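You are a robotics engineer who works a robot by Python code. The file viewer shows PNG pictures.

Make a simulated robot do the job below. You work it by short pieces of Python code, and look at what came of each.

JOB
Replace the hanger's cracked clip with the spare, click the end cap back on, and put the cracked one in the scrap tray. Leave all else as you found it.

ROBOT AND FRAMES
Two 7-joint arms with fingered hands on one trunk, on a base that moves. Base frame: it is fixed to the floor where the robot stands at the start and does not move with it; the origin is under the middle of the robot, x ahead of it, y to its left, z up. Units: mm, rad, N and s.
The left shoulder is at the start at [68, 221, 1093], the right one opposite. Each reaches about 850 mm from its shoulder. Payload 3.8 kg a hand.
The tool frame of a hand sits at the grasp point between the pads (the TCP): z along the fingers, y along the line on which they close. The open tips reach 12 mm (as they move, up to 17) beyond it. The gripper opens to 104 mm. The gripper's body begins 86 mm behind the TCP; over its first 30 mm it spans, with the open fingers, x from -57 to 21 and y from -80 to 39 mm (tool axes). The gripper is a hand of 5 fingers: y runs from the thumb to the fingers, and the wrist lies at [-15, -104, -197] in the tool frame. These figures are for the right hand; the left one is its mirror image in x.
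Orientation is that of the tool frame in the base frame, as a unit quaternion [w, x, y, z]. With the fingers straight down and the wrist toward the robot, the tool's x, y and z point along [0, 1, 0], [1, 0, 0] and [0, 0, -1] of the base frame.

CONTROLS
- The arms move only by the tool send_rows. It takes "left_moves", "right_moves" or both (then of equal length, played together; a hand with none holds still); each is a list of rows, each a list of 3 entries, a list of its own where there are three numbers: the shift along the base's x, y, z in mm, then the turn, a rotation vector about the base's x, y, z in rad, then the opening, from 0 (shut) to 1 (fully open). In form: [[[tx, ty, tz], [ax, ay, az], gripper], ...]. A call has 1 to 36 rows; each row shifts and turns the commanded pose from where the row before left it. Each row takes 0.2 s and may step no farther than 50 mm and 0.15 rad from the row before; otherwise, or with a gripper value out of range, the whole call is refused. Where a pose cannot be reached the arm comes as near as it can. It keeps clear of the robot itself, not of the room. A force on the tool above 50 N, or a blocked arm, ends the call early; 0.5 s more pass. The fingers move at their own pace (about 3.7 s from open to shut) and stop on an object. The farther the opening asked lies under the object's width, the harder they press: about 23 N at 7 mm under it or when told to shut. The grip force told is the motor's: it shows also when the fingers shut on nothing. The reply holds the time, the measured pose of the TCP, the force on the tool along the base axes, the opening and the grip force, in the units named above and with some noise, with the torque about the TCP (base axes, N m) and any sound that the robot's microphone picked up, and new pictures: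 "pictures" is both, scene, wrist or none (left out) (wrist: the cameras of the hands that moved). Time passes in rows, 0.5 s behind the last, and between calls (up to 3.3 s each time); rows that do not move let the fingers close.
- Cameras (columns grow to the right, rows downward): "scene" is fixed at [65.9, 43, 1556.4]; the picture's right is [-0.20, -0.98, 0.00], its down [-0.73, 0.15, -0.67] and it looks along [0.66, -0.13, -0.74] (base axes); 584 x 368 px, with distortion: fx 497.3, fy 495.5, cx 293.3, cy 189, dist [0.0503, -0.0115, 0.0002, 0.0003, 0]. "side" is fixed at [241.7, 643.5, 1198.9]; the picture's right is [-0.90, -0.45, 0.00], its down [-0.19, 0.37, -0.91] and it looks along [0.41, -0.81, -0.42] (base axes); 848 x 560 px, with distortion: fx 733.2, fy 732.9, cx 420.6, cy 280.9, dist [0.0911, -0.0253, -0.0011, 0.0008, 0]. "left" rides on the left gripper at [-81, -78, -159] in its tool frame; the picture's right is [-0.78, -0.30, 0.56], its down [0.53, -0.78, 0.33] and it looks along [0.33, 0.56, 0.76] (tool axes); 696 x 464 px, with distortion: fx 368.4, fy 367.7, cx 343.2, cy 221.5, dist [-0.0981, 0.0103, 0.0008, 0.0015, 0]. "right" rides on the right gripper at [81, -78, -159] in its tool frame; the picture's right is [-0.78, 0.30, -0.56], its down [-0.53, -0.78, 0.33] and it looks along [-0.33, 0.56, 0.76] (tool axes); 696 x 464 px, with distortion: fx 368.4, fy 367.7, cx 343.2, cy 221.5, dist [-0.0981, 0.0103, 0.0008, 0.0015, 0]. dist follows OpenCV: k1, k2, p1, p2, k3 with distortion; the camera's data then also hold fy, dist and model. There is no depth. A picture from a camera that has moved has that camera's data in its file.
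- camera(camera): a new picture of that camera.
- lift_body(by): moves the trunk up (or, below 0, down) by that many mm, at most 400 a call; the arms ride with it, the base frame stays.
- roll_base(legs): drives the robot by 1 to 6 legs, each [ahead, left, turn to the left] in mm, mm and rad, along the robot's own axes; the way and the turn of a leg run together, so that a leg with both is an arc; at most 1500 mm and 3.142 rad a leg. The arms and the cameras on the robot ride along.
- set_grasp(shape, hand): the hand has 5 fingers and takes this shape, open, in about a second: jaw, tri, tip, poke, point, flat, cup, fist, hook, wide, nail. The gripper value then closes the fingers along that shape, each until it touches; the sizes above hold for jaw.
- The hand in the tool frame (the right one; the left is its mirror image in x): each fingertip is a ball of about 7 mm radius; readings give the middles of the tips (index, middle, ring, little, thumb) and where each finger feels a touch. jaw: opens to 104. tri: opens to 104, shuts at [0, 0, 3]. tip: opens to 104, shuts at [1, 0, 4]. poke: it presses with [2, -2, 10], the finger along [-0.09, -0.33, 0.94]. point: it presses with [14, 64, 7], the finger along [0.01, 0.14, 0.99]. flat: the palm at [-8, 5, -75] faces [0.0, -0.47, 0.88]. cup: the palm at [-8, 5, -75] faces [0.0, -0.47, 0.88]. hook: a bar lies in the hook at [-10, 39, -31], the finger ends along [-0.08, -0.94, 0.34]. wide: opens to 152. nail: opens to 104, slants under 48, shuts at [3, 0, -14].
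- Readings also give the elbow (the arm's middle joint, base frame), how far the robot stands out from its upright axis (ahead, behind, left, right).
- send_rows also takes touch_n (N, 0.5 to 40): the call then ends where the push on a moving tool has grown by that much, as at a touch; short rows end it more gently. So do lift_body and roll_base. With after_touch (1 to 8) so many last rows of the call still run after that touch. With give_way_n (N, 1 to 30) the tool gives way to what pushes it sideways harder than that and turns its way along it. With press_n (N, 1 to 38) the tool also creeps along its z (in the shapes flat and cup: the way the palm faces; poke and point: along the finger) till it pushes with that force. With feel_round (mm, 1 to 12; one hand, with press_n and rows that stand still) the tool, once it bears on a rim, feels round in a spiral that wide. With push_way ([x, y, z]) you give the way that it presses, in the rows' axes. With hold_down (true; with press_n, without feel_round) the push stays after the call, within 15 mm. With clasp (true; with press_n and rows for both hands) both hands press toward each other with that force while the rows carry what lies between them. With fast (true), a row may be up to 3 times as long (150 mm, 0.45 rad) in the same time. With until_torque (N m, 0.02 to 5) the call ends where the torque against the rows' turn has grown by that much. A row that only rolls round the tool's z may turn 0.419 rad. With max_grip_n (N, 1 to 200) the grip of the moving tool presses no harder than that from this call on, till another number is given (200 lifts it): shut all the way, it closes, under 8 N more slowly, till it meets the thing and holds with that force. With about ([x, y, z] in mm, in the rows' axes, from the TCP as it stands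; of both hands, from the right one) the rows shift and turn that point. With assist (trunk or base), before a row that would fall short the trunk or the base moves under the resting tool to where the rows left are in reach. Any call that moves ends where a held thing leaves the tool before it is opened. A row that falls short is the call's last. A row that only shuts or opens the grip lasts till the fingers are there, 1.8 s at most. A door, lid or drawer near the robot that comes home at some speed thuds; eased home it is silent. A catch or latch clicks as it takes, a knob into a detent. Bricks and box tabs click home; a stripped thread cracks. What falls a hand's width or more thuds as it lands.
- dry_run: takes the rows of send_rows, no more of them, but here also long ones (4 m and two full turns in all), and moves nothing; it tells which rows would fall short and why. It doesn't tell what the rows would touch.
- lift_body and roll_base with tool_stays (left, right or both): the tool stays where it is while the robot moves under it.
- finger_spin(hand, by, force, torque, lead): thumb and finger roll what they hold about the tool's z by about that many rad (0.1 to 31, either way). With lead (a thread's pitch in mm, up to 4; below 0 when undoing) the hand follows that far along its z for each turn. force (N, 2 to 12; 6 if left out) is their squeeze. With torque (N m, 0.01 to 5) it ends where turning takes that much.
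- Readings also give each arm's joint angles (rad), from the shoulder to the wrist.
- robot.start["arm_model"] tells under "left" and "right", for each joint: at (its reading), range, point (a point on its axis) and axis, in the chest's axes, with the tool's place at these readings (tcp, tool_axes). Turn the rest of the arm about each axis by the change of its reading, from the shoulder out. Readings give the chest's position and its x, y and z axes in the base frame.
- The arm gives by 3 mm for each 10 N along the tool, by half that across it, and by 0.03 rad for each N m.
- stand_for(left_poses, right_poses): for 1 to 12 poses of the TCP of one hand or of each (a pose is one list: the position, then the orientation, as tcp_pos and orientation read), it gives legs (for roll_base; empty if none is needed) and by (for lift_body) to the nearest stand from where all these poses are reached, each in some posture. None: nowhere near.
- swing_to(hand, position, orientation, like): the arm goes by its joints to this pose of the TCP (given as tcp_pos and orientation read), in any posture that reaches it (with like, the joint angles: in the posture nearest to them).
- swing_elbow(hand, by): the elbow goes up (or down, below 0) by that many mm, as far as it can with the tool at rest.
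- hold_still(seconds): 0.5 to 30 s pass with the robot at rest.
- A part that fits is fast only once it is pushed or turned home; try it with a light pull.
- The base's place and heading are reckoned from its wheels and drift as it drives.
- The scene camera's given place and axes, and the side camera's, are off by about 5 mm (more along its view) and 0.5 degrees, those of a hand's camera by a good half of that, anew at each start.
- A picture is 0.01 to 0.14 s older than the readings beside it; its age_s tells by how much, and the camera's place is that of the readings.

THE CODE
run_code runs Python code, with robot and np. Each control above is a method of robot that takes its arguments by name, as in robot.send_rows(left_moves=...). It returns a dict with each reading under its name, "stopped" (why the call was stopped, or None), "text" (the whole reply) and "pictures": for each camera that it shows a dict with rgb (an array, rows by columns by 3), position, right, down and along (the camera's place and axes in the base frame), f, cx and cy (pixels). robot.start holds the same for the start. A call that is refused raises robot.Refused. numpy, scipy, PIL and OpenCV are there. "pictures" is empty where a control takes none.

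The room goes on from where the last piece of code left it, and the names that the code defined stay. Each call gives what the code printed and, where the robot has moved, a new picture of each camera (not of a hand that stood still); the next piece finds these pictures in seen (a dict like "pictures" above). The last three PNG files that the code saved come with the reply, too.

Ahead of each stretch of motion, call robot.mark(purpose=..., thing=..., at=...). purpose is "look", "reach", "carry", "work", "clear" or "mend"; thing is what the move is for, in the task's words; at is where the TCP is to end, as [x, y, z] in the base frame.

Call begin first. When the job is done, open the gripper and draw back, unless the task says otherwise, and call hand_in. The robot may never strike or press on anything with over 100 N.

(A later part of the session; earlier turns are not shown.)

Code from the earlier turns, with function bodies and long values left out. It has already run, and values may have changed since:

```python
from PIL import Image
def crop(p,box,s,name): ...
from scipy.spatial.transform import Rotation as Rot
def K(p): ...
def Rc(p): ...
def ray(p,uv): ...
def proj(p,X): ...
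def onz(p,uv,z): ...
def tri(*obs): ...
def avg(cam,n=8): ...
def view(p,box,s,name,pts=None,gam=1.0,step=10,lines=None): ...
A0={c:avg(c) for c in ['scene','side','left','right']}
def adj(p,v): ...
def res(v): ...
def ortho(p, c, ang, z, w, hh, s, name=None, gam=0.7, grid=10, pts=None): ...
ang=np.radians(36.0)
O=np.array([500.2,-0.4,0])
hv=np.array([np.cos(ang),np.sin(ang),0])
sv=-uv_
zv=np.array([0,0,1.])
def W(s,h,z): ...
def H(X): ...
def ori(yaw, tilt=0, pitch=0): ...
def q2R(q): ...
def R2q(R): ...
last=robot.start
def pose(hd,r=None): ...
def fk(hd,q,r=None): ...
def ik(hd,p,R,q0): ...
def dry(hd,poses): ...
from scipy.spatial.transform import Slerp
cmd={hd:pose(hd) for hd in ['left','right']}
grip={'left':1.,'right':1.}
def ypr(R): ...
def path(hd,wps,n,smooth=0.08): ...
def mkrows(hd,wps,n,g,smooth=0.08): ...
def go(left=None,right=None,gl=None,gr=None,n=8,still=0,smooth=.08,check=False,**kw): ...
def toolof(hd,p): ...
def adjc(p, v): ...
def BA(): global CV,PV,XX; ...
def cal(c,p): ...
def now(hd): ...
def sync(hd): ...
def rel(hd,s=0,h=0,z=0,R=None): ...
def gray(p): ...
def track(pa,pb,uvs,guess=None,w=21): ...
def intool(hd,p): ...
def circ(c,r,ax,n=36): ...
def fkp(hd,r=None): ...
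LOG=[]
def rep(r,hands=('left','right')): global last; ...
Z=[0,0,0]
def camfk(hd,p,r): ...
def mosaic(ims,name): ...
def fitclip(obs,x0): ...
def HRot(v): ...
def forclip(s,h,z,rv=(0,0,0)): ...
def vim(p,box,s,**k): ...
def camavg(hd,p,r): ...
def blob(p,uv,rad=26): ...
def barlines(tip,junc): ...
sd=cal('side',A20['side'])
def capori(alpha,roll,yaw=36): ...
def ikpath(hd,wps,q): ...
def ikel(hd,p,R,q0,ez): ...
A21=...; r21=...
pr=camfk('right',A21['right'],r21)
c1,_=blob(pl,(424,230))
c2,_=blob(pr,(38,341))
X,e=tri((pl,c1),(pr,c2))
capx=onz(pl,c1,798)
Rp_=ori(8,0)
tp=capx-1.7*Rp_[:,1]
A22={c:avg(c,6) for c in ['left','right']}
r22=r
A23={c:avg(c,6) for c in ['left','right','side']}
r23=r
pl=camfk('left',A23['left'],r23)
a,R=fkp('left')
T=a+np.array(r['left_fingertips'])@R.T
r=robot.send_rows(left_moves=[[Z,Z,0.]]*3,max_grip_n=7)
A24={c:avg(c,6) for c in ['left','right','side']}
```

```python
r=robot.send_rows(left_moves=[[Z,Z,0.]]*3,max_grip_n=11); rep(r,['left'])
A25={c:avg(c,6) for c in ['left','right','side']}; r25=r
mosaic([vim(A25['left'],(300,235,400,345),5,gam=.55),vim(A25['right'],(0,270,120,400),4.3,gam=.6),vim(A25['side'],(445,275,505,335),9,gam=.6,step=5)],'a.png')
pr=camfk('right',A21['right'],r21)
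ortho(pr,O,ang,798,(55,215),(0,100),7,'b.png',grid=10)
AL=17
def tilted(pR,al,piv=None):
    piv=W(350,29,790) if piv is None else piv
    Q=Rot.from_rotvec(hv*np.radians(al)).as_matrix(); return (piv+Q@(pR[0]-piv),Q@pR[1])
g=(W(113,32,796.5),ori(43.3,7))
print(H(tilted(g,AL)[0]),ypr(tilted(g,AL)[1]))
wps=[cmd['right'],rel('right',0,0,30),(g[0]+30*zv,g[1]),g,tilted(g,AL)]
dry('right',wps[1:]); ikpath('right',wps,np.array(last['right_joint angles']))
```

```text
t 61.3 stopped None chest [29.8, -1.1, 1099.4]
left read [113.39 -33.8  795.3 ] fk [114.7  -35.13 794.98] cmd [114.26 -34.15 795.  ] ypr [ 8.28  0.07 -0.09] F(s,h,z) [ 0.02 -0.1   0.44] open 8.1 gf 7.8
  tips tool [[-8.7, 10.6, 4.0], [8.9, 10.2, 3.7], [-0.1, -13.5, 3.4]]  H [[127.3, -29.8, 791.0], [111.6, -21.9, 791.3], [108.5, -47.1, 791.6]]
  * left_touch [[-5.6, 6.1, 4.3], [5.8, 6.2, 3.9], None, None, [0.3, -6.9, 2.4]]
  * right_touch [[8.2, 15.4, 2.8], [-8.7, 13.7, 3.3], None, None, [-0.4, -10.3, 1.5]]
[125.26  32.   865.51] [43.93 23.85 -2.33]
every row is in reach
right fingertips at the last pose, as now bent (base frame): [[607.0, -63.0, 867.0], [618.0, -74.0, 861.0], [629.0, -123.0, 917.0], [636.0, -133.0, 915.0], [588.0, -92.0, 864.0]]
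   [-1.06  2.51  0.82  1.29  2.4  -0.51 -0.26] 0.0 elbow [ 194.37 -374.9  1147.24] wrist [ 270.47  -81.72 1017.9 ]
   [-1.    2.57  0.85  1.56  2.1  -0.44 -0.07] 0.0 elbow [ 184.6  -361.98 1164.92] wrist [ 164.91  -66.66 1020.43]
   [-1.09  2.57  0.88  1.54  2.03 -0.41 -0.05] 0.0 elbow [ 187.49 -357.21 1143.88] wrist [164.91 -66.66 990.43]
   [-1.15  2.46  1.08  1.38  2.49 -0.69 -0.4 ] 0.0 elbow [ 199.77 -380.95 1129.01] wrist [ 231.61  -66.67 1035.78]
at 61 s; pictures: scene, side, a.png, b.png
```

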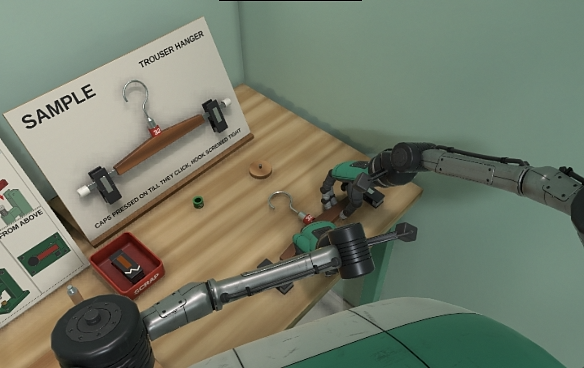

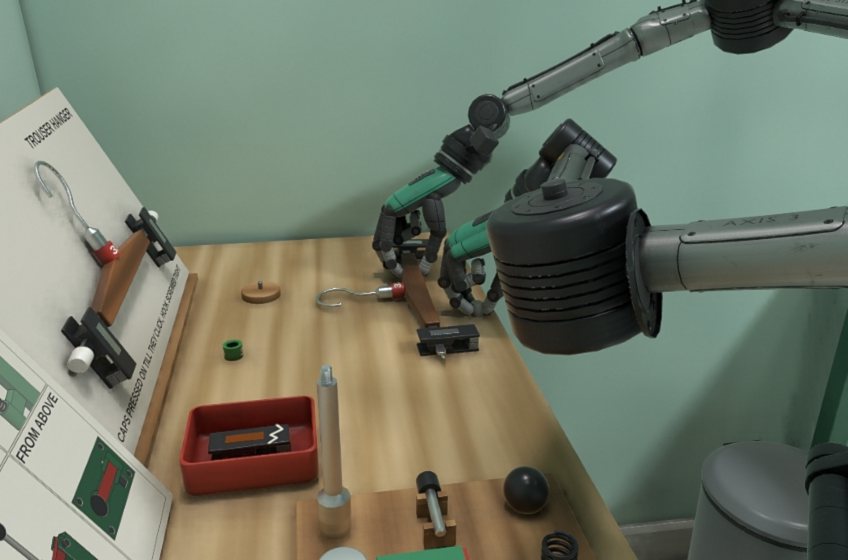

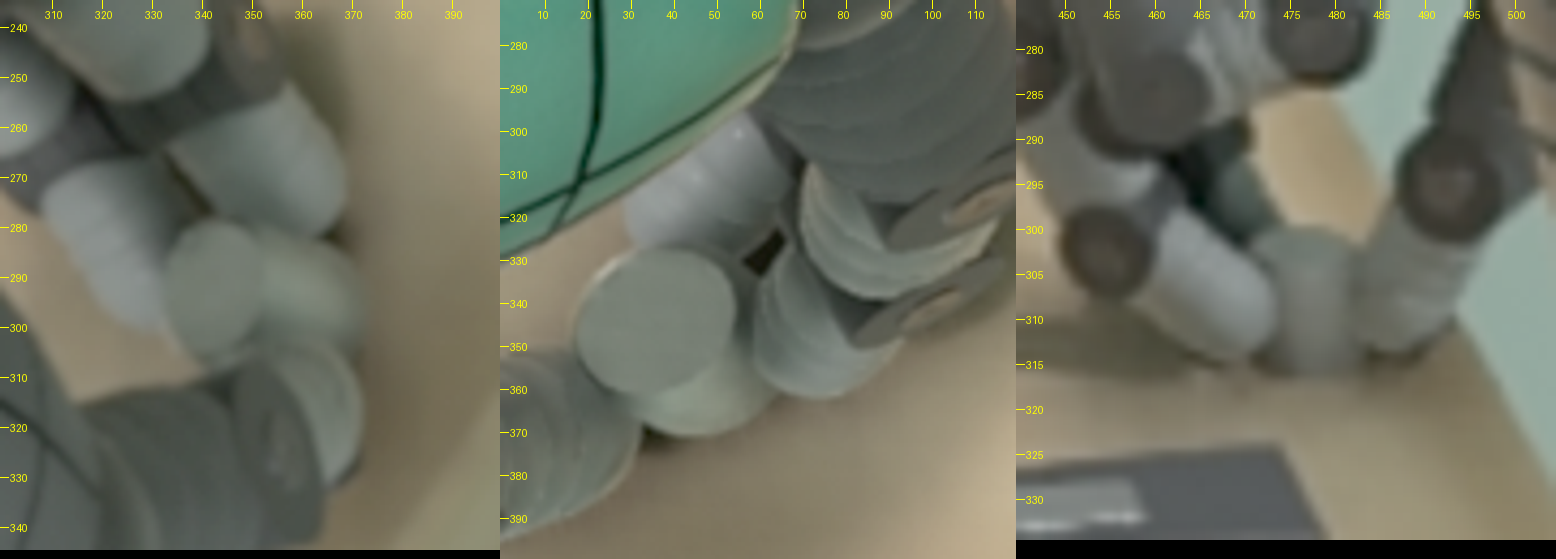

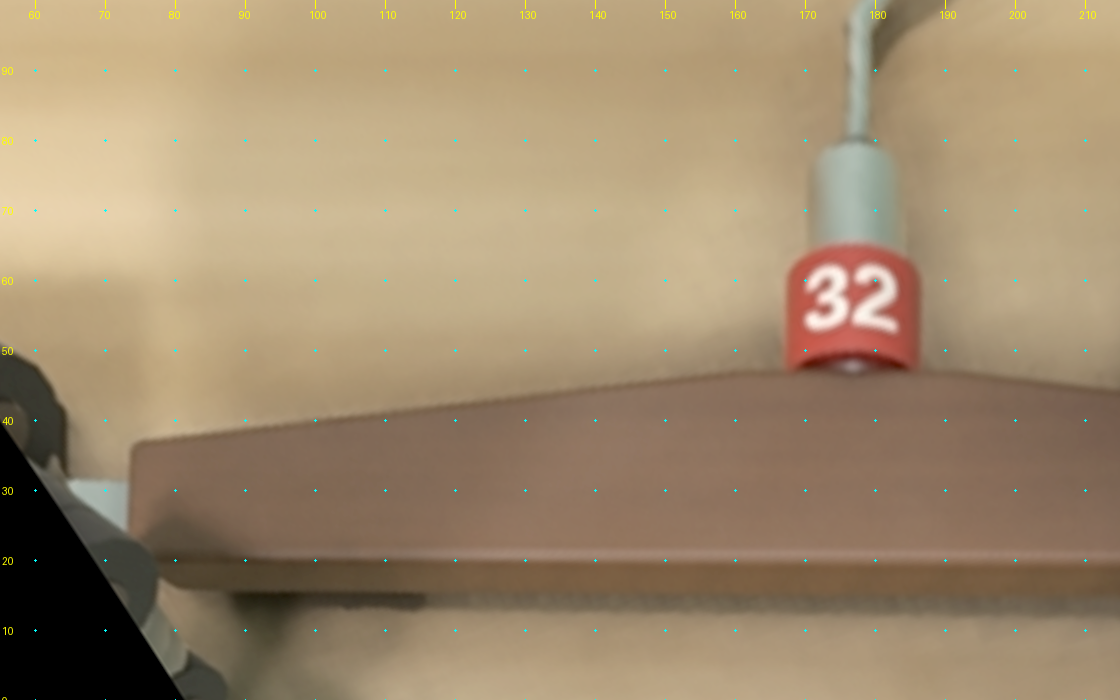

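```python
pt=intool('left',A25['left']); o,d=ray(pt,(342.3,292)); CAPT=o+d*(-2.7-o[2])/d[2]; print('cap top in tool',CAPT)
Rins=capori(17,10); sl=Slerp([0,1],Rot.from_matrix([cmd['left'][1],Rins]))
robot.mark(purpose='carry',thing='end cap to the bar',at=W(-17.5,28,905).round().tolist())
wl=[(W(113,-33,825),sl(.02).as_matrix()),(W(70,-10,870),sl(.25).as_matrix()),(W(5,18,898),sl(.6).as_matrix())]
go(left=wl,n=13,check=True)
r=go(left=wl,gr=.38,n=13,smooth=.06)
print(H(r['left_elbow']),r['left_joint angles'])
A26={c:avg(c,4) for c in ['left','right']}; r26=r
pr=camfk('right',A26['right'],r26)
mosaic([vim(A26['left'],(300,235,400,345),5,gam=.55),ortho(pr,O,ang,798,(55,215),(0,100),5.5,grid=10)],'a.png')
```

```text
cap top in tool [-0.36  0.33 -2.7 ]
every row is in reach
left fingertips at the last pose, as now bent (base frame): [[531.0, 2.0, 902.0], [527.0, 14.0, 890.0], [485.0, 60.0, 927.0], [482.0, 72.0, 922.0], [507.0, -1.0, 893.0]]
t 64.3 stopped None chest [29.5, -0.9, 1099.9]
left read [  3.54  16.96 898.2 ] fk [  4.04  17.14 896.94] cmd [  5.  18. 898.] ypr [ 12.59 -42.33 -13.44] F(s,h,z) [-0.05  0.78 -0.3 ] open 8.3 gf 11.2
  tips tool [[-8.9, 10.6, 4.8], [10.1, 9.9, 3.6], [-0.1, -12.0, 2.1]]  H [[16.0, 24.4, 901.3], [2.1, 29.4, 889.3], [2.7, 5.6, 893.4]]
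right read [229.28  29.08 796.3 ] fk [229.72  28.57 796.99] cmd [227.5  29.1 798.4] ypr [28.81 12.34  0.1 ] F(s,h,z) [ 0.31 -0.6   0.1 ] open 40.2 gf 0.0
  tips tool [[9.3, 26.6, 4.0], [-9.4, 27.2, 4.3], [0.2, -26.4, 3.0]]  H [[223.1, 56.2, 795.0], [241.3, 54.5, 790.8], [225.7, 2.5, 794.1]]
  * left_touch [[-6.0, 7.2, 4.1], [4.9, 7.2, 3.9], None, None, [-0.4, -6.3, 2.9]]
[-475.64   55.47  988.8 ] [1.264, 0.815, -1.349, 2.278, 0.202, -1.229, 2.121]
at 64 s; pictures: scene, right, left, side, a.png
```

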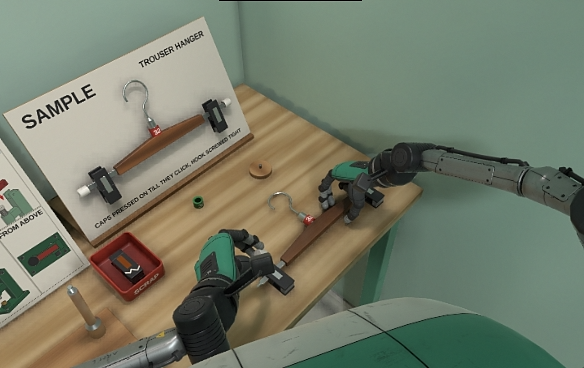

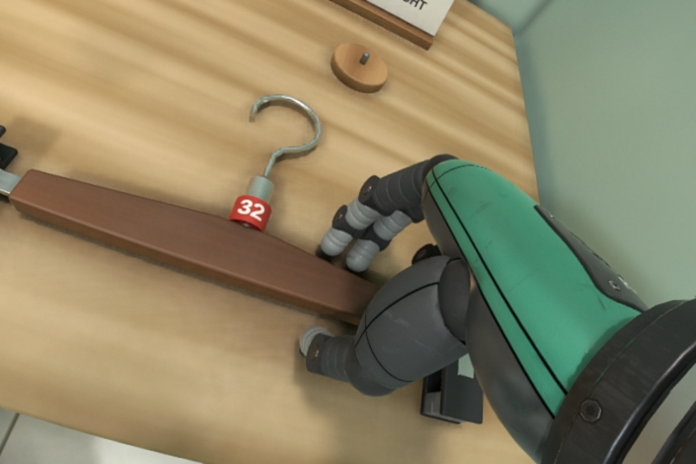

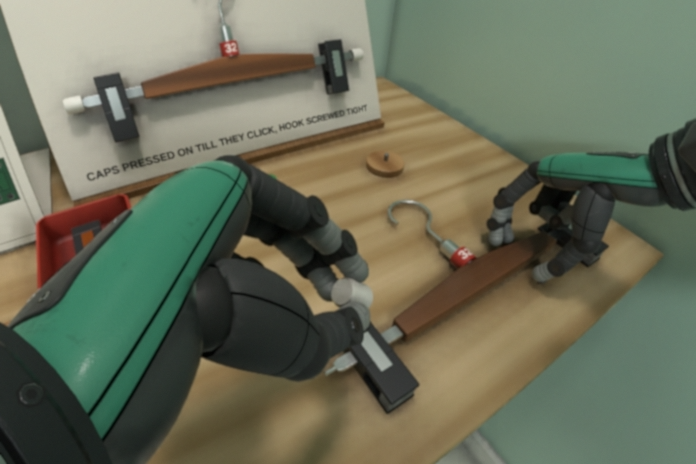

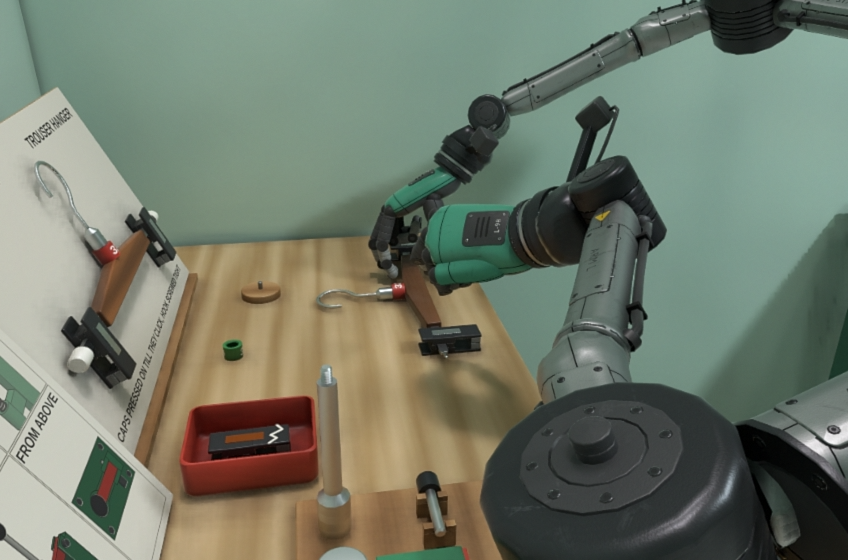

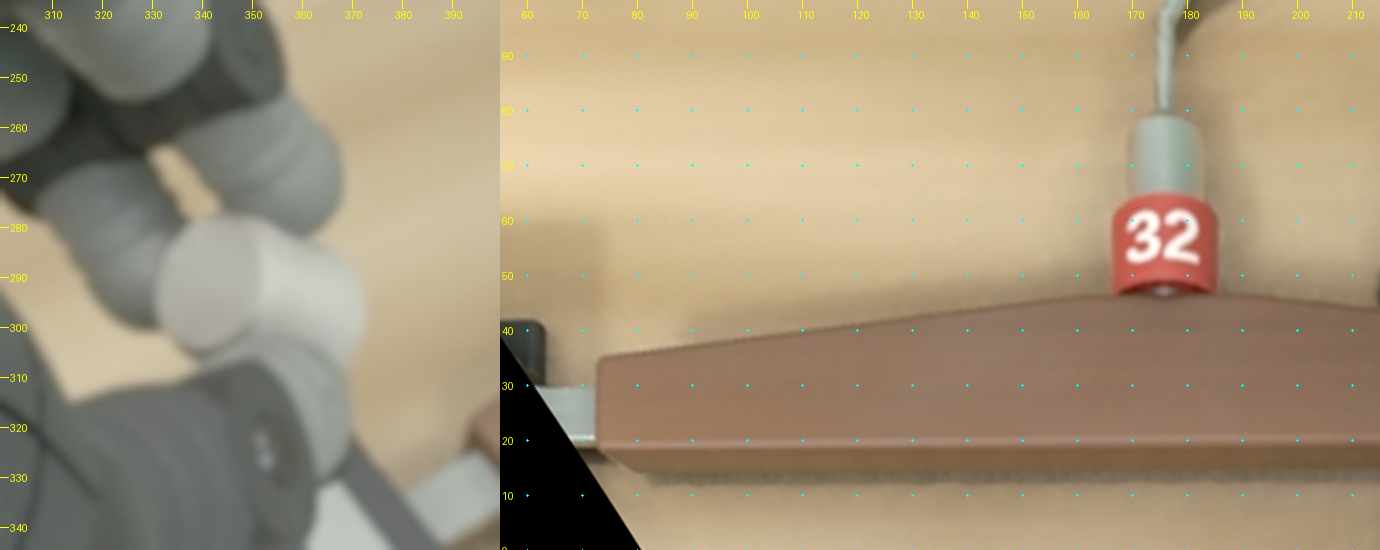

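```python
g=(W(114,28.8,797.3),ori(43.0,7))
robot.mark(purpose='reach',thing='hanger (near its open end)',at=g[0].round().tolist())
wl=[(W(-15,25,903),sl(.85).as_matrix())]
wr=[rel('right',-2,0,30),(g[0]+30*zv+3*sv,g[1]),(g[0]+8*zv,g[1])]
go(left=wl,right=wr,n=10,check=True)
r=go(left=wl,right=wr,gr=.38,n=10,smooth=.06)
print(H(r['left_elbow']),r['left_joint angles'],H(r['right_elbow']),r['right_joint angles'])
A27={c:avg(c,4) for c in ['left','right']}; r27=r
pr=camfk('right',A27['right'],r27); a,R=fkp('right'); T=a+np.array(r['right_fingertips'])@R.T
ortho(pr,O,ang,798,(-15,175),(-30,80),6,'a.png',grid=10,pts=T[[0,1,4]])
```

```text
every row is in reach
left fingertips at the last pose, as now bent (base frame): [[524.0, 24.0, 910.0], [521.0, 33.0, 894.0], [473.0, 84.0, 910.0], [468.0, 94.0, 903.0], [503.0, 18.0, 899.0]]
right fingertips at the last pose, as now bent (base frame): [[604.0, -51.0, 802.0], [616.0, -64.0, 799.0], [607.0, -104.0, 857.0], [614.0, -114.0, 862.0], [571.0, -95.0, 802.0]]
t 66.8 stopped stopped in row 7 (left hand): the arm was blocked (forearm on something outside); the commanded pose is now the measured one chest [29.8, -1.4, 1099.9]
left read [ -3.56  25.21 904.1 ] fk [ -2.71  24.21 903.88] cmd [-15.  25. 903.] ypr [ 12.   -50.93 -17.14] F(s,h,z) [-0.72  0.03  0.7 ] open 8.3 gf 10.3
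  tips tool [[-8.9, 10.6, 4.8], [10.1, 9.9, 3.6], [-0.1, -12.0, 2.1]]  H [[8.1, 32.0, 909.9], [-3.9, 36.2, 895.7], [-3.1, 12.5, 900.5]]
right read [180.54  27.66 825.  ] fk [182.39  27.28 825.82] cmd [114.   28.8 805.3] ypr [35.12  9.7  -0.01] F(s,h,z) [ 0.21 -0.4   0.8 ] open 40.2 gf 0.0
  tips tool [[9.3, 26.6, 4.0], [-9.4, 27.2, 4.3], [0.2, -26.4, 3.0]]  H [[173.0, 54.0, 823.5], [191.4, 54.3, 820.0], [181.2, 0.9, 822.9]]
  * left_touch [[-6.1, 7.0, 3.8], [5.4, 6.7, 3.9], None, None, [0.3, -7.2, 2.6]]
  * the left forearm leant on something, up to 46 N 
  * hardest press of base, trunk or arm so far 44 N
  * stops so far 1
  * stopped in row 7 (left hand) the arm was blocked (forearm on something outside); the commanded pose is now the measured one
[-497.59   48.55  995.9 ] [1.251, 0.897, -1.407, 2.314, 0.028, -1.133, 2.337] [ 187.8  -370.31 1164.  ] [-1.009, 2.527, 0.796, 1.426, 2.321, -0.457, -0.218]
at 67 s; hardest press of base, trunk or arm so far: 44 N; pictures: scene, right, left, side, a.png
```

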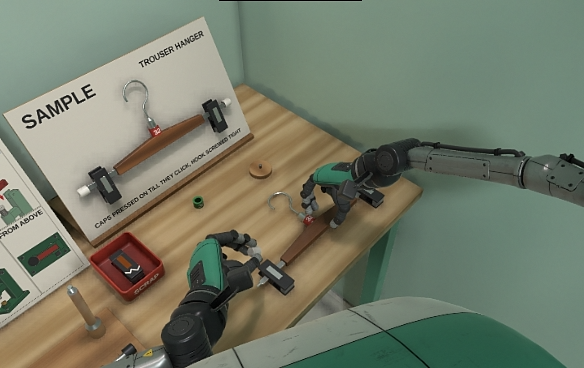

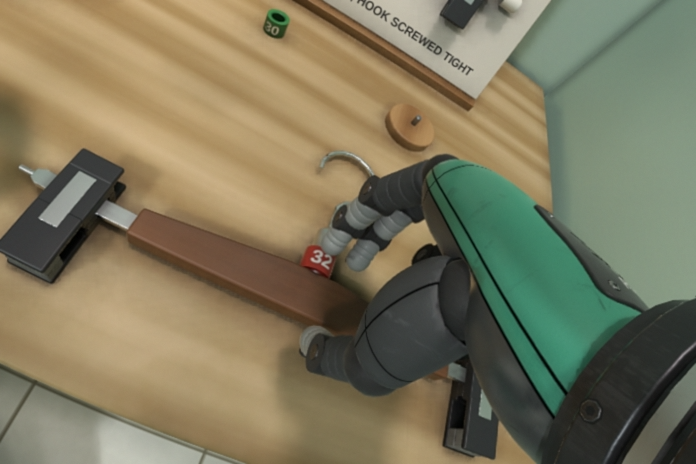

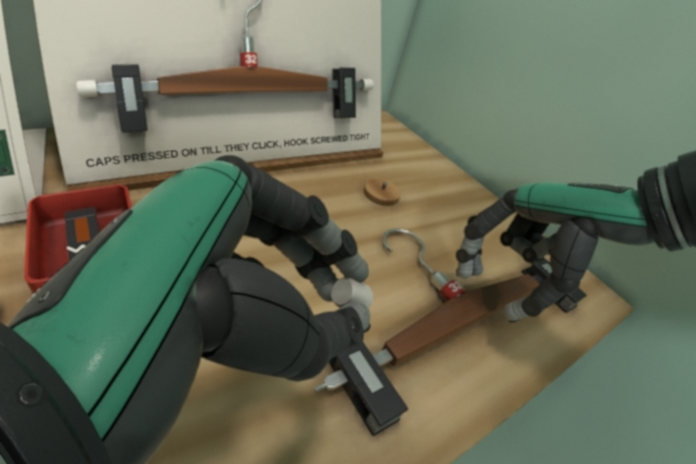

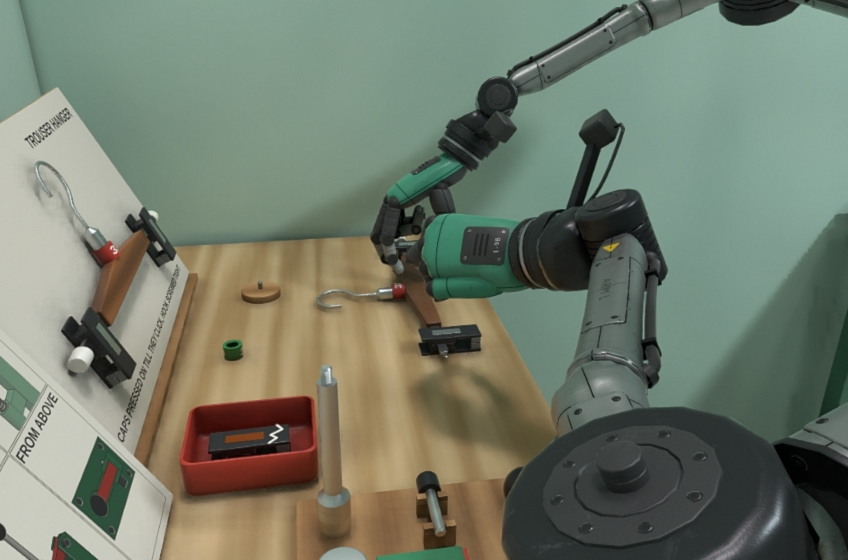

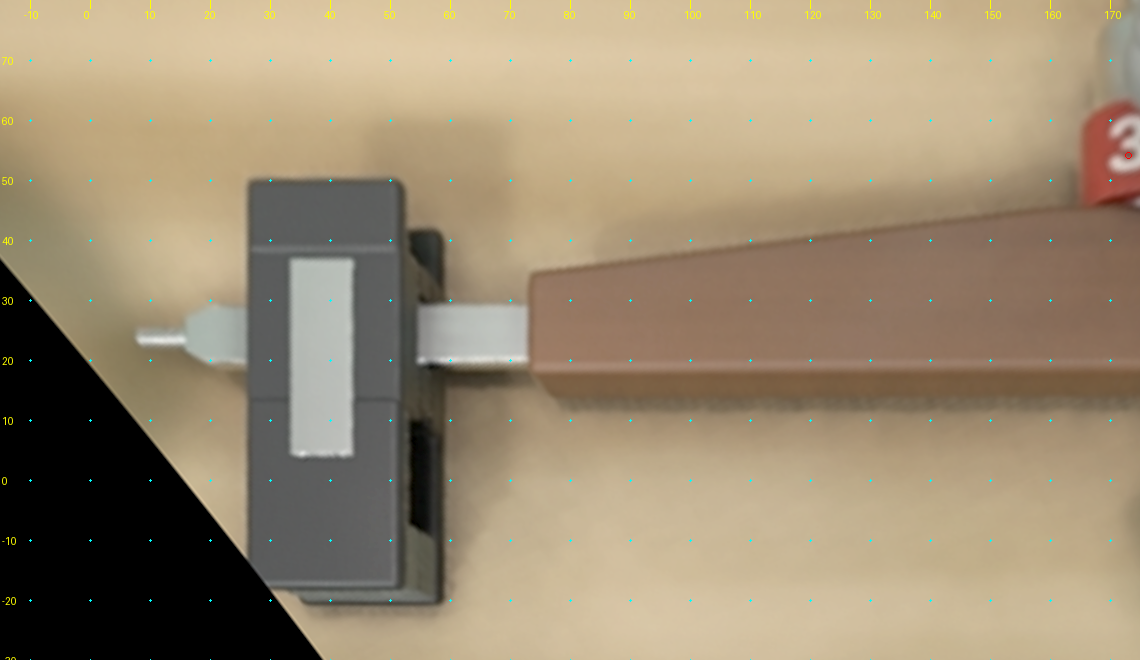

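```python
cmd['left']=fkp('left'); cmd['right']=fkp('right')
S27=avg('side',8); SC27=avg('scene',8)
M=Image.new('RGB',(1400,900)); M.paste(vim(A0['side'],(280,450,630,560),4,step=20),(0,0)); M.paste(vim(S27,(280,450,630,560),4,step=20),(0,450)); M.save('a.png')
mosaic([vim(A21['scene'],(0,250,180,368),4,step=20),vim(SC27,(0,250,180,368),4,step=20)],'b.png')
print(track(A0['side'],S27,[(326,372),(334,500),(428,482),(440,530),(343,552),(463,550),(382,556),(300,502)])[0])
for z in (800,860,900,930,960): print(z,H(onz(sd,(378,556),z)),H(onz(sd,(463,546),z)))
for r_,c_ in LOG[::2]+LOG[-2:]: print(r_['time_s'],H(r_['left_elbow']).round(),end=' | ')
print()
print('model check'); ikpath('left',[fkp('left',r25),(W(70,-10,870),sl(.25).as_matrix()),fkp('left',r26),cmd['left'],(W(-15,25,903),sl(.85).as_matrix())],np.array(r25['left_joint angles']))
q0=np.array(last['left_joint angles'])
for al in (17,20,23,26):
    for roll in (10,25,40):
        p=tilted((W(-10,26,792.3),np.eye(3)),al)[0]
        print(al,roll,end=': ')
        for dz in (0,60):
            q,e,el,wr=ikel('left',p-dz*zv,capori(al,roll),q0,1020-dz); print(q,el.round()+[0,0,dz],wr.round()+[0,0,dz],end='  ')
        print()
```

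```text
[[325.92 371.98]
 [332.87 500.35]
 [428.01 482.16]
 [439.99 530.05]
 [343.3  551.79]
 [462.55 550.66]
 [381.88 556.07]
 [299.26 504.87]]
800 [-273.73  130.07  800.  ] [-274.29   68.19  800.  ]
860 [-333.15  135.51  860.  ] [-333.63   82.89  860.  ]
900 [-372.77  139.13  900.  ] [-373.19   92.69  900.  ]
930 [-402.48  141.85  930.  ] [-402.85  100.05  930.  ]
960 [-432.19  144.57  960.  ] [-432.52  107.4   960.  ]
13.2 [-358.   35.  964.] | 15.7 [-361.   34.  964.] | 18.4 [-369.   40.  966.] | 23.8 [-299.   20.  992.] | 29.4 [-347.   39.  986.] | 33.8 [-475.   66. 1031.] | 36.4 [-466.   68. 1037.] | 41.0 [-342.   51. 1020.] | 45.2 [-342.   41.  992.] | 49.5 [-294.   20. 1000.] | 52.4 [-294.   24. 1000.] | 57.3 [-254.    1. 1020.] | 60.6 [-257.   -4. 1008.] | 64.3 [-476.   55.  989.] | 64.3 [-476.   55.  989.] | 66.8 [-498.   49.  996.] | 
model check
   [ 1.47  0.39 -1.42  1.9   0.54 -1.5   1.77] 0.0 elbow [-341.86   48.28 1012.15] wrist [ -45.43  -91.89 1043.13]
   [ 1.27  0.82 -1.35  2.28  0.2  -1.23  2.13] 0.0 elbow [-472.95   52.69  990.35] wrist [-167.7   -69.25 1011.15]
   [ 1.18  0.89 -1.34  2.31  0.02 -1.13  2.29] 0.0 elbow [-497.23   44.35  981.53] wrist [-187.25  -66.48  991.75]
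   [ 1.06  0.95 -1.32  2.34 -0.21 -1.05  2.5 ] 0.0 elbow [-522.33   32.    971.02] wrist [-208.8   -68.61  963.65]
17 10: [ 1.47  0.85 -1.84  2.23 -0.45 -1.15  3.05] [-476.   62. 1020.] [-192.  -74.  924.]  [ 1.14  0.83 -1.66  2.1  -0.65 -1.06  3.03] [-486.   37. 1020.] [-192.  -74.  924.]  
17 25: [ 1.47  0.86 -1.91  2.18 -0.7  -1.11  3.  ] [-480.   61. 1020.] [-199.  -62.  900.]  [ 1.14  0.84 -1.71  2.04 -0.9  -1.02  3.  ] [-489.   36. 1020.] [-199.  -62.  900.]  
17 40: [ 1.47  0.88 -1.95  2.12 -0.94 -1.05  2.96] [-484.   60. 1020.] [-205.  -44.  880.]  [ 1.14  0.85 -1.73  1.96 -1.15 -0.97  2.99] [-492.   35. 1020.] [-205.  -44.  880.]  
20 10: [ 1.45  0.86 -1.74  2.26 -0.31 -1.14  2.9 ] [-476.   62. 1020.] [-184.  -74.  952.]  [ 1.13  0.83 -1.57  2.14 -0.52 -1.06  2.87] [-486.   37. 1020.] [-184.  -74.  952.]  
20 25: [ 1.45  0.88 -1.8   2.22 -0.56 -1.07  2.85] [-484.   60. 1020.] [-192.  -62.  929.]  [ 1.12  0.85 -1.61  2.09 -0.77 -0.97  2.84] [-493.   35. 1020.] [-192.  -62.  929.]  
20 40: [ 1.45  0.91 -1.84  2.17 -0.81 -0.98  2.82] [-492.   59. 1020.] [-200.  -44.  909.]  [ 1.11  0.87 -1.62  2.03 -1.03 -0.89  2.84] [-500.   34. 1020.] [-200.  -44.  909.]  
23 10: [ 1.45  0.84 -1.63  2.27 -0.17 -1.16  2.77] [-472.   62. 1020.] [-175.  -74.  980.]  [ 1.13  0.81 -1.49  2.18 -0.38 -1.07  2.73] [-482.   38. 1020.] [-175.  -74.  980.]  
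23 25: [ 1.44  0.88 -1.7   2.25 -0.41 -1.05  2.7 ] [-484.   60. 1020.] [-184.  -62.  957.]  [ 1.11  0.85 -1.52  2.14 -0.62 -0.96  2.68] [-493.   35. 1020.] [-184.  -62.  957.]  
23 40: [ 1.43  0.92 -1.73  2.21 -0.66 -0.92  2.66] [-495.   58. 1020.] [-193.  -44.  938.]  [ 1.09  0.88 -1.53  2.08 -0.88 -0.83  2.67] [-502.   33. 1020.] [-193.  -44.  938.]  
26 10: [ 1.44  0.81 -1.54  2.27 -0.04 -1.19  2.63] [-463.   63. 1020.] [-164.  -74. 1007.]  [ 1.14  0.79 -1.42  2.19 -0.25 -1.11  2.59] [-473.   39. 1020.] [-164.  -74. 1007.]  
26 25: [ 1.43  0.86 -1.6   2.26 -0.26 -1.05  2.55] [-478.   61. 1020.] [-175.  -62.  985.]  [ 1.11  0.83 -1.44  2.17 -0.47 -0.96  2.52] [-487.   37. 1020.] [-175.  -62.  985.]  
26 40: [ 1.42  0.91 -1.63  2.23 -0.49 -0.89  2.5 ] [-492.   58. 1020.] [-184.  -44.  966.]  [ 1.08  0.87 -1.45  2.12 -0.7  -0.8   2.49] [-500.   34. 1020.] [-184.  -44.  966.]
at 67 s; hardest press of base, trunk or arm so far: 44 N; pictures: a.png, b.png
```

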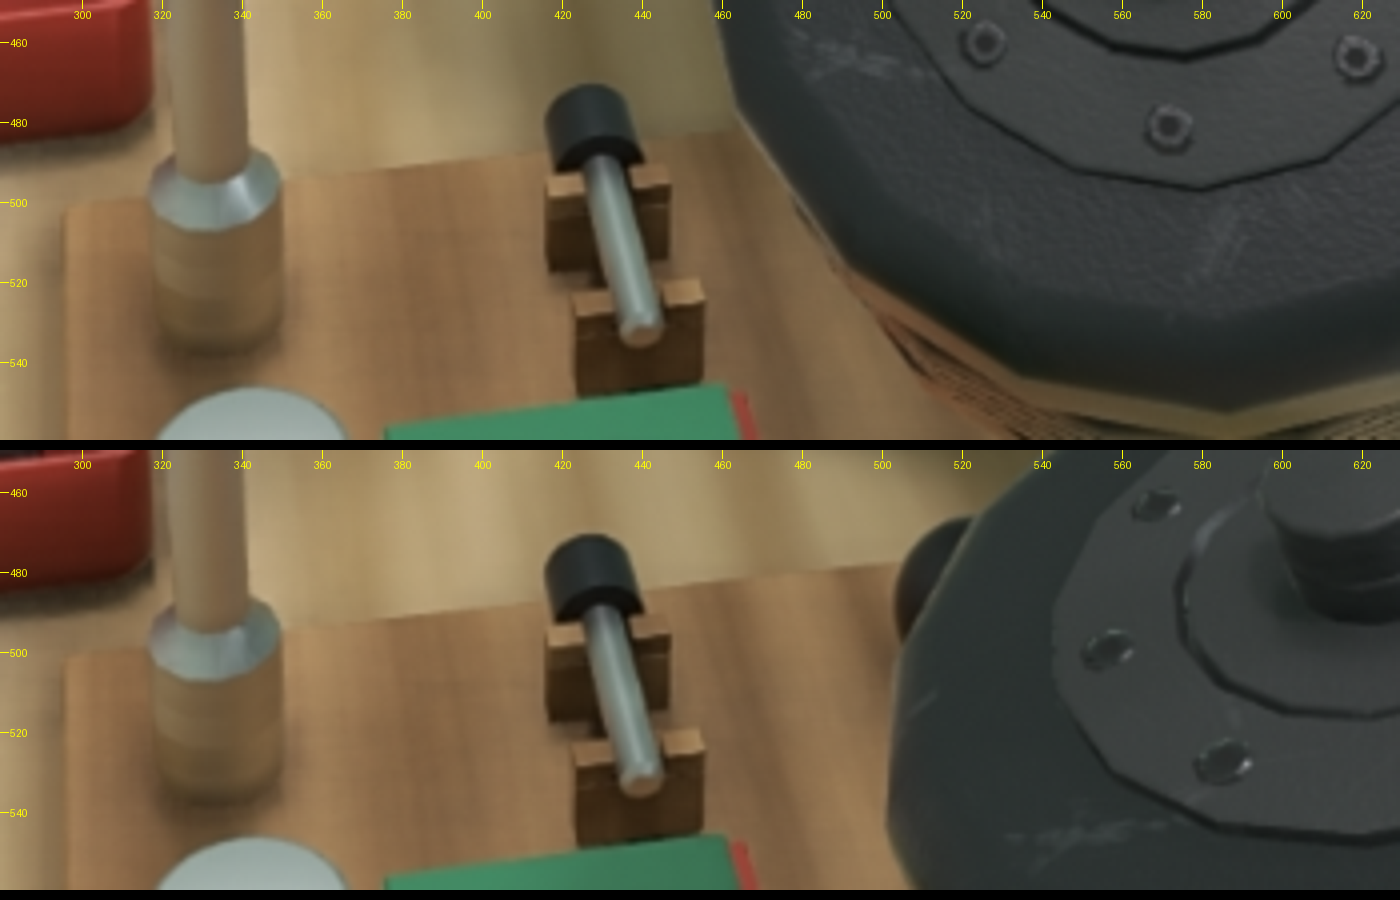

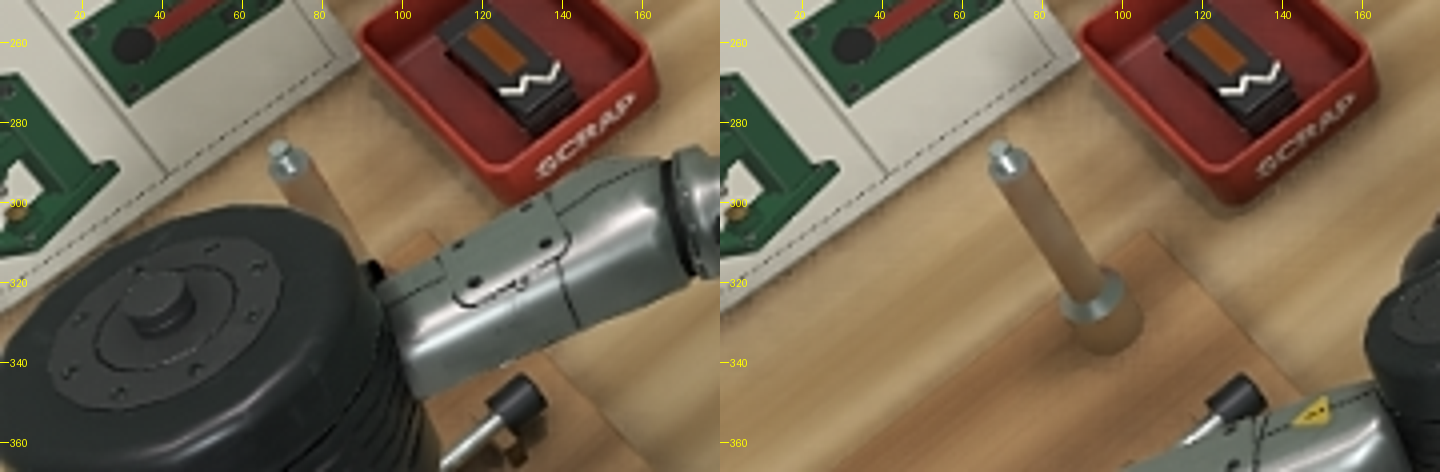

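```python
AL=20
for roll in (5,12):
  for up in (1045,1060):
    Rins=capori(AL,roll); pre=(tilted((W(3-13.3-20,26,792.3),np.eye(3)),AL)[0],Rins); fin=(tilted((W(3-13.3+22,26,792.3),np.eye(3)),AL)[0],Rins)
    q,e,el,wr=ikel('left',*cmd['left'],np.array(last['left_joint angles']),up); print(roll,up,q,el)
    mid=((cmd['left'][0]+pre[0])/2,Slerp([0,1],Rot.from_matrix([cmd['left'][1],Rins]))(.5).as_matrix())
    ikpath('left',[cmd['left'],mid,pre,fin],q)
print(H(pre[0]))
```

```text
5 1045 [ 1.56  0.9  -1.71  2.31  0.05 -1.13  2.53] [-484.31   65.37 1045.  ]
   [ 1.49  0.92 -1.69  2.33 -0.1  -1.13  2.71] 0.0 elbow [-492.55   61.21 1031.82] wrist [-195.36  -70.8   979.59]
   [ 1.41  0.92 -1.66  2.34 -0.23 -1.15  2.89] 0.0 elbow [-496.51   57.11 1018.46] wrist [-200.    -76.78  967.2 ]
   [ 1.4   0.78 -1.66  2.2  -0.24 -1.16  2.9 ] 0.0 elbow [-455.49   59.95 1005.57] wrist [-160.53  -76.78  952.83]
5 1060 [ 1.65  0.89 -1.8   2.31  0.05 -1.12  2.59] [-479.92   68.22 1060.  ]
   [ 1.58  0.91 -1.78  2.33 -0.09 -1.14  2.77] 0.0 elbow [-488.03   64.84 1046.09] wrist [-195.36  -70.8   979.59]
   [ 1.5   0.92 -1.75  2.34 -0.23 -1.17  2.94] 0.0 elbow [-491.76   61.48 1032.26] wrist [-199.99  -76.79  967.19]
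   [ 1.48  0.77 -1.74  2.2  -0.22 -1.18  2.96] 0.0 elbow [-450.21   64.54 1020.53] wrist [-160.53  -76.79  952.83]
12 1045 [ 1.56  0.9  -1.71  2.31  0.05 -1.13  2.53] [-484.31   65.37 1045.  ]
   [ 1.49  0.93 -1.71  2.33 -0.15 -1.11  2.69] 0.0 elbow [-494.86   60.63 1031.5 ] wrist [-197.81  -69.54  974.13]
   [ 1.41  0.94 -1.7   2.32 -0.35 -1.12  2.86] 0.0 elbow [-500.77   55.94 1017.94] wrist [-204.22  -73.1   955.6 ]
   [ 1.4   0.79 -1.69  2.18 -0.35 -1.13  2.87] 0.0 elbow [-459.55   59.32 1004.76] wrist [-164.75  -73.1   941.23]
12 1060 [ 1.65  0.89 -1.8   2.31  0.05 -1.12  2.59] [-479.92   68.22 1060.  ]
   [ 1.57  0.92 -1.79  2.33 -0.15 -1.12  2.75] 0.0 elbow [-490.12   64.34 1045.6 ] wrist [-197.8   -69.54  974.12]
   [ 1.5   0.93 -1.78  2.32 -0.35 -1.13  2.91] 0.0 elbow [-495.58   60.45 1031.42] wrist [-204.22  -73.1   955.59]
   [ 1.48  0.78 -1.77  2.18 -0.34 -1.15  2.92] 0.0 elbow [-453.82   64.01 1019.44] wrist [-164.75  -73.11  941.23]
[ -6.58  26.   922.23]
at 67 s; hardest press of base, trunk or arm so far: 44 N; pictures: none, as the robot has not moved
```

```python
AL=21; Rins=capori(AL,10); pre=(tilted((W(3-13.3-20,26,792.3),np.eye(3)),AL)[0],Rins)
robot.mark(purpose='mend',thing='left elbow, up and clear of the bench',at=cmd['left'][0].round().tolist())
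r=robot.swing_elbow(hand='left',by=65); rep(r,['left']); print(H(r['left_elbow']),r['left_joint angles'])
if r['stopped'] is None and r['left_elbow'][2]>1050:
    mid=((cmd['left'][0]+pre[0])/2,Slerp([0,1],Rot.from_matrix([cmd['left'][1],Rins]))(.5).as_matrix())
    robot.mark(purpose='reach',thing='hanger (near its open end)',at=g[0].round().tolist())
    r=go(left=[mid],right=[(g[0]+28*zv+3*sv,g[1]),(g[0]+8*zv,g[1])],n=9,smooth=.08)
    print(H(r['left_elbow']),r['left_joint angles'],H(r['right_elbow']),r['right_joint angles'])
    A28={c:avg(c,4) for c in ['left','right']}; r28=r
    pr=camfk('right',A28['right'],r28); a,R=fkp('right'); T=a+np.array(r['right_fingertips'])@R.T
    ortho(pr,O,ang,798,(-15,175),(-30,80),6,'a.png',grid=10,pts=T[[0,1,4]])
```

```text
t 68.2 stopped None chest [29.7, 0.2, 1100.5]
left read [ -3.78  25.25 903.6 ] fk [ -3.64  24.61 903.96] cmd [ -2.71  24.21 903.88] ypr [ 11.95 -50.86 -17.26] F(s,h,z) [-0.02  0.14  0.9 ] open 8.3 gf 10.7
  tips tool [[-8.9, 10.6, 4.8], [10.1, 9.9, 3.6], [-0.1, -12.0, 2.1]]  H [[7.2, 32.4, 909.9], [-4.8, 36.6, 895.8], [-4.1, 12.9, 900.6]]
  * left_touch [[-5.9, 5.9, 3.9], [5.5, 6.7, 4.1], None, None, [-0.2, -7.5, 2.7]]
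  * hardest press of base, trunk or arm so far 44 N
  * stops so far 1
[-479.61   69.23 1060.5 ] [1.649, 0.888, -1.799, 2.313, 0.051, -1.122, 2.587]
t 70.4 stopped None chest [29.6, 0.1, 1100.8]
left read [ -5.08  27.55 916.8 ] fk [ -4.84  26.08 915.73] cmd [ -3.47  25.11 916.16] ypr [ 11.8  -58.81 -19.91] F(s,h,z) [-0.15 -0.88  0.1 ] open 8.5 gf 11.3
  tips tool [[-8.0, 11.6, 4.0], [10.5, 8.5, 4.0], [-0.1, -12.0, 2.1]]  H [[3.8, 35.6, 922.7], [-5.3, 36.5, 906.3], [-4.4, 14.3, 912.7]]
right read [113.93  30.57 805.1 ] fk [113.04  29.54 805.03] cmd [114.   28.8 805.3] ypr [43.38  6.94  0.12] F(s,h,z) [ 0.1 -0.2  0.5] open 40.2 gf 0.0
  tips tool [[9.3, 26.6, 4.0], [-9.4, 27.2, 4.3], [0.2, -26.4, 3.0]]  H [[100.0, 54.7, 802.1], [118.3, 57.6, 799.6], [115.9, 3.3, 802.1]]
  * left_touch [[-5.7, 7.0, 4.3], [5.6, 6.8, 4.9], None, None, [0.2, -7.0, 3.5]]
  * hardest press of base, trunk or arm so far 44 N
  * stops so far 1
[-489.27   65.12 1048.4 ] [1.574, 0.913, -1.772, 2.328, -0.103, -1.127, 2.728] [ 183.99 -356.17 1158.1 ] [-1.052, 2.567, 0.852, 1.553, 2.066, -0.408, -0.063]
at 70 s; hardest press of base, trunk or arm so far: 44 N; pictures: scene, right, left, side, a.png
```

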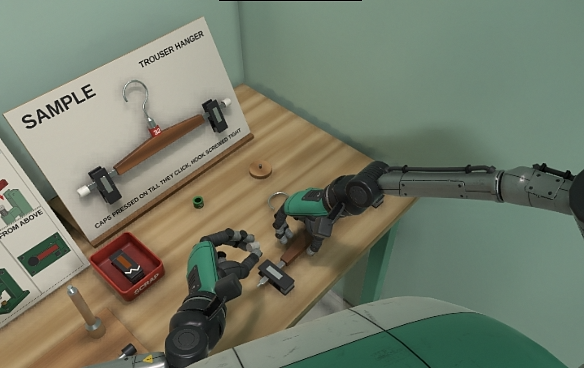

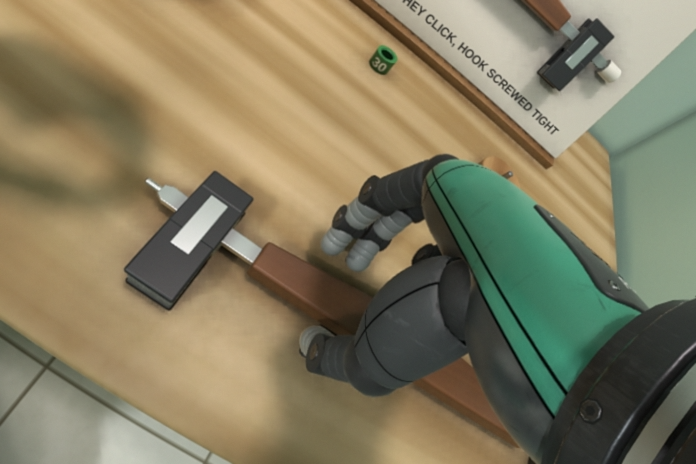

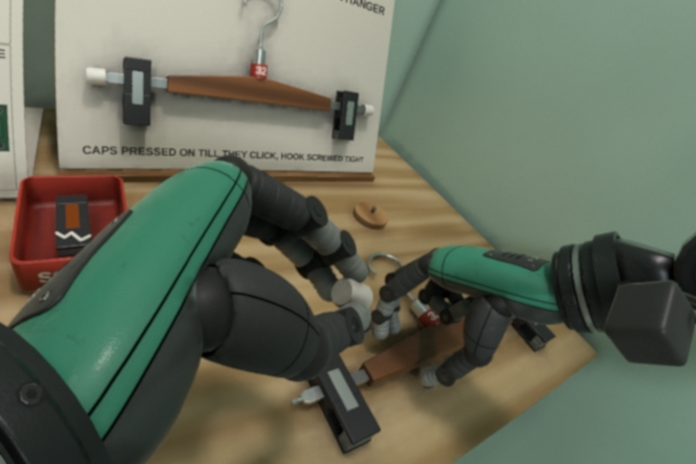

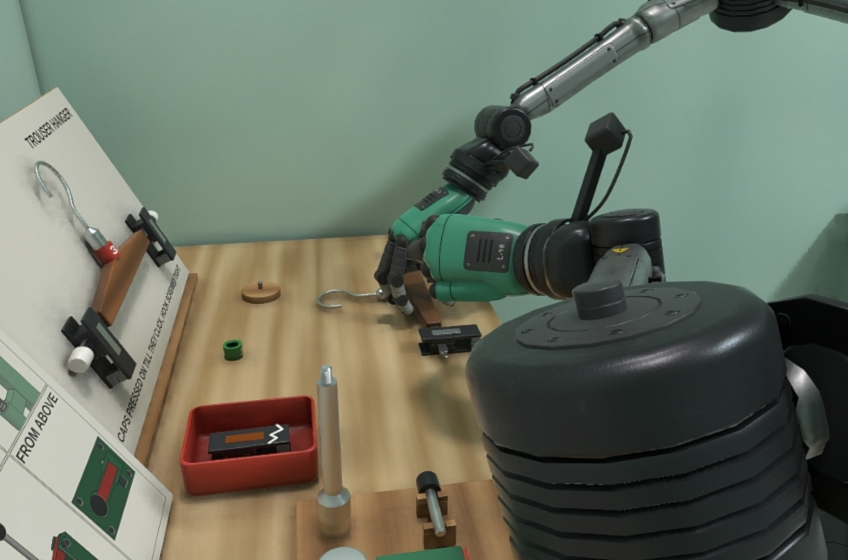

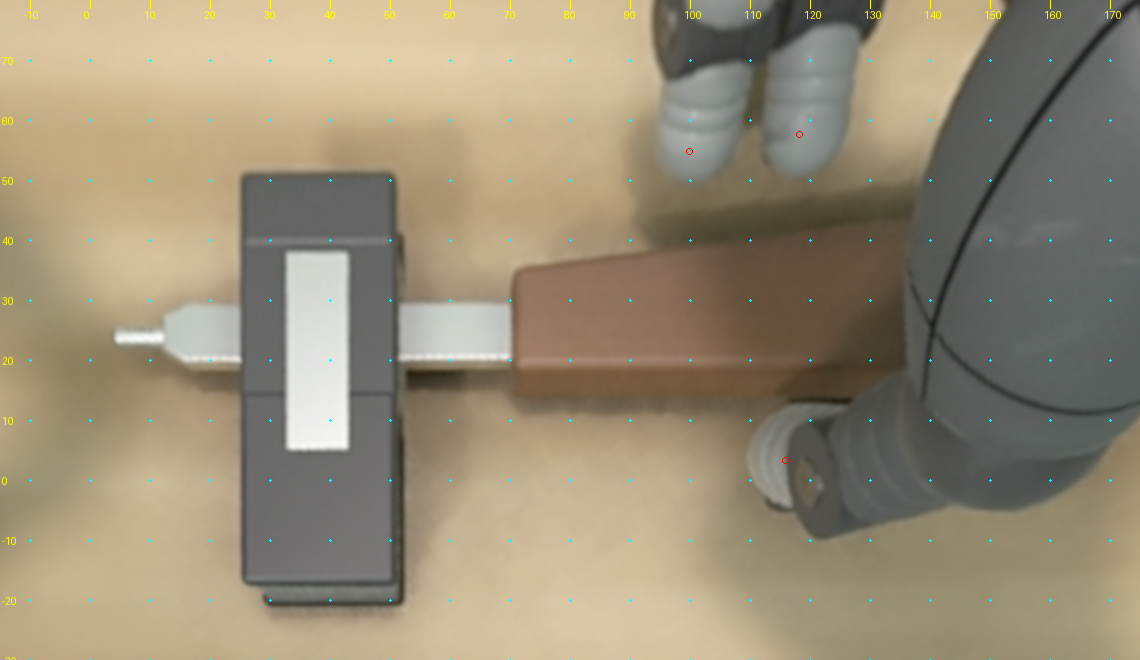

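```python
r=go(left=[pre],right=[rel('right',0,-1.6,-9)],gr=[.38,.38,.35,.32,.29],n=5)
print(H(r['left_elbow']),r['left_joint angles'],r['right_joint angles'])
if r['stopped'] is None and abs(fkp('right')[0][2]-796)<2.2:
    r=robot.send_rows(right_moves=[[Z,Z,0.]]*3); grip['right']=0; rep(r)
A29={c:avg(c,6) for c in ['left','right']}; r29=r
pr=camfk('right',A29['right'],r29); a,R=fkp('right'); T=a+np.array(r['right_fingertips'])@R.T
mosaic([vim(A29['left'],(300,235,400,345),5,gam=.55),ortho(pr,O,ang,792.3,(-15,145),(-30,80),6,grid=10,pts=T[[0,1,4]])],'a.png')
```

```text
t 71.9 stopped None chest [29.1, -0.8, 1100.0]
left read [ -4.34  25.16 931.4 ] fk [ -4.55  23.77 931.64] cmd [ -4.22  26.   928.43] ypr [  9.31 -67.13 -24.67] F(s,h,z) [ 0.72 -0.03  0.2 ] open 8.5 gf 11.4
  tips tool [[-8.0, 11.6, 4.0], [10.5, 8.5, 4.0], [-0.1, -12.0, 2.1]]  H [[2.7, 33.8, 939.5], [-3.9, 34.0, 922.0], [-3.3, 11.9, 929.0]]
right read [113.2   27.02 796.  ] fk [111.75  26.44 797.31] cmd [114.   27.2 796.3] ypr [43.38  6.94  0.12] F(s,h,z) [ 0.07 -0.42 -0.4 ] open 28.7 gf 0.1
  tips tool [[8.0, 21.9, 4.3], [-9.2, 21.9, 4.1], [-0.4, -22.5, 3.4]]  H [[100.5, 47.1, 794.0], [117.5, 49.3, 792.1], [114.6, 4.1, 793.9]]
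  * left_touch [[-5.7, 6.6, 3.7], [6.0, 7.7, 4.0], None, None, [-0.2, -7.3, 2.8]]
  * hardest press of base, trunk or arm so far 44 N
  * stops so far 1
[-501.21   57.36 1015.6 ] [1.384, 0.93, -1.625, 2.339, -0.269, -1.129, 2.806] [-1.073, 2.557, 0.866, 1.56, 2.021, -0.403, -0.037]
t 73.7 stopped None chest [29.2, -0.7, 1100.0]
left read [ -4.42  25.22 931.3 ] fk [ -4.75  23.6  930.65] cmd [ -4.22  26.   928.43] ypr [  9.07 -67.   -24.92] F(s,h,z) [-0.18 -0.06  0.05] open 8.5 gf 11.0
  tips tool [[-8.0, 11.6, 4.0], [10.5, 8.5, 4.0], [-0.1, -12.0, 2.1]]  H [[2.5, 33.6, 938.5], [-4.1, 33.8, 920.9], [-3.5, 11.8, 928.0]]
right read [113.1   27.22 795.9 ] fk [111.89  26.26 796.3 ] cmd [114.   27.2 796.3] ypr [43.38  6.94  0.12] F(s,h,z) [-0.14 -0.02  0.16] open 15.6 gf 22.8
  tips tool [[8.9, 13.8, 4.5], [-9.8, 15.2, 3.6], [0.1, -16.6, 3.2]]  H [[100.8, 38.7, 792.9], [119.1, 42.5, 791.5], [113.6, 9.7, 793.2]]
  * left_touch [[-5.4, 7.1, 4.2], [5.1, 7.1, 3.2], None, None, [0.0, -7.1, 3.2]]
  * right_touch [[8.9, 10.6, 4.1], [-9.4, 10.8, 4.3], None, None, [-0.3, -12.2, 2.6]]
  * hardest press of base, trunk or arm so far 44 N
  * stops so far 1
at 74 s; hardest press of base, trunk or arm so far: 44 N; pictures: scene, right, left, side, a.png
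```

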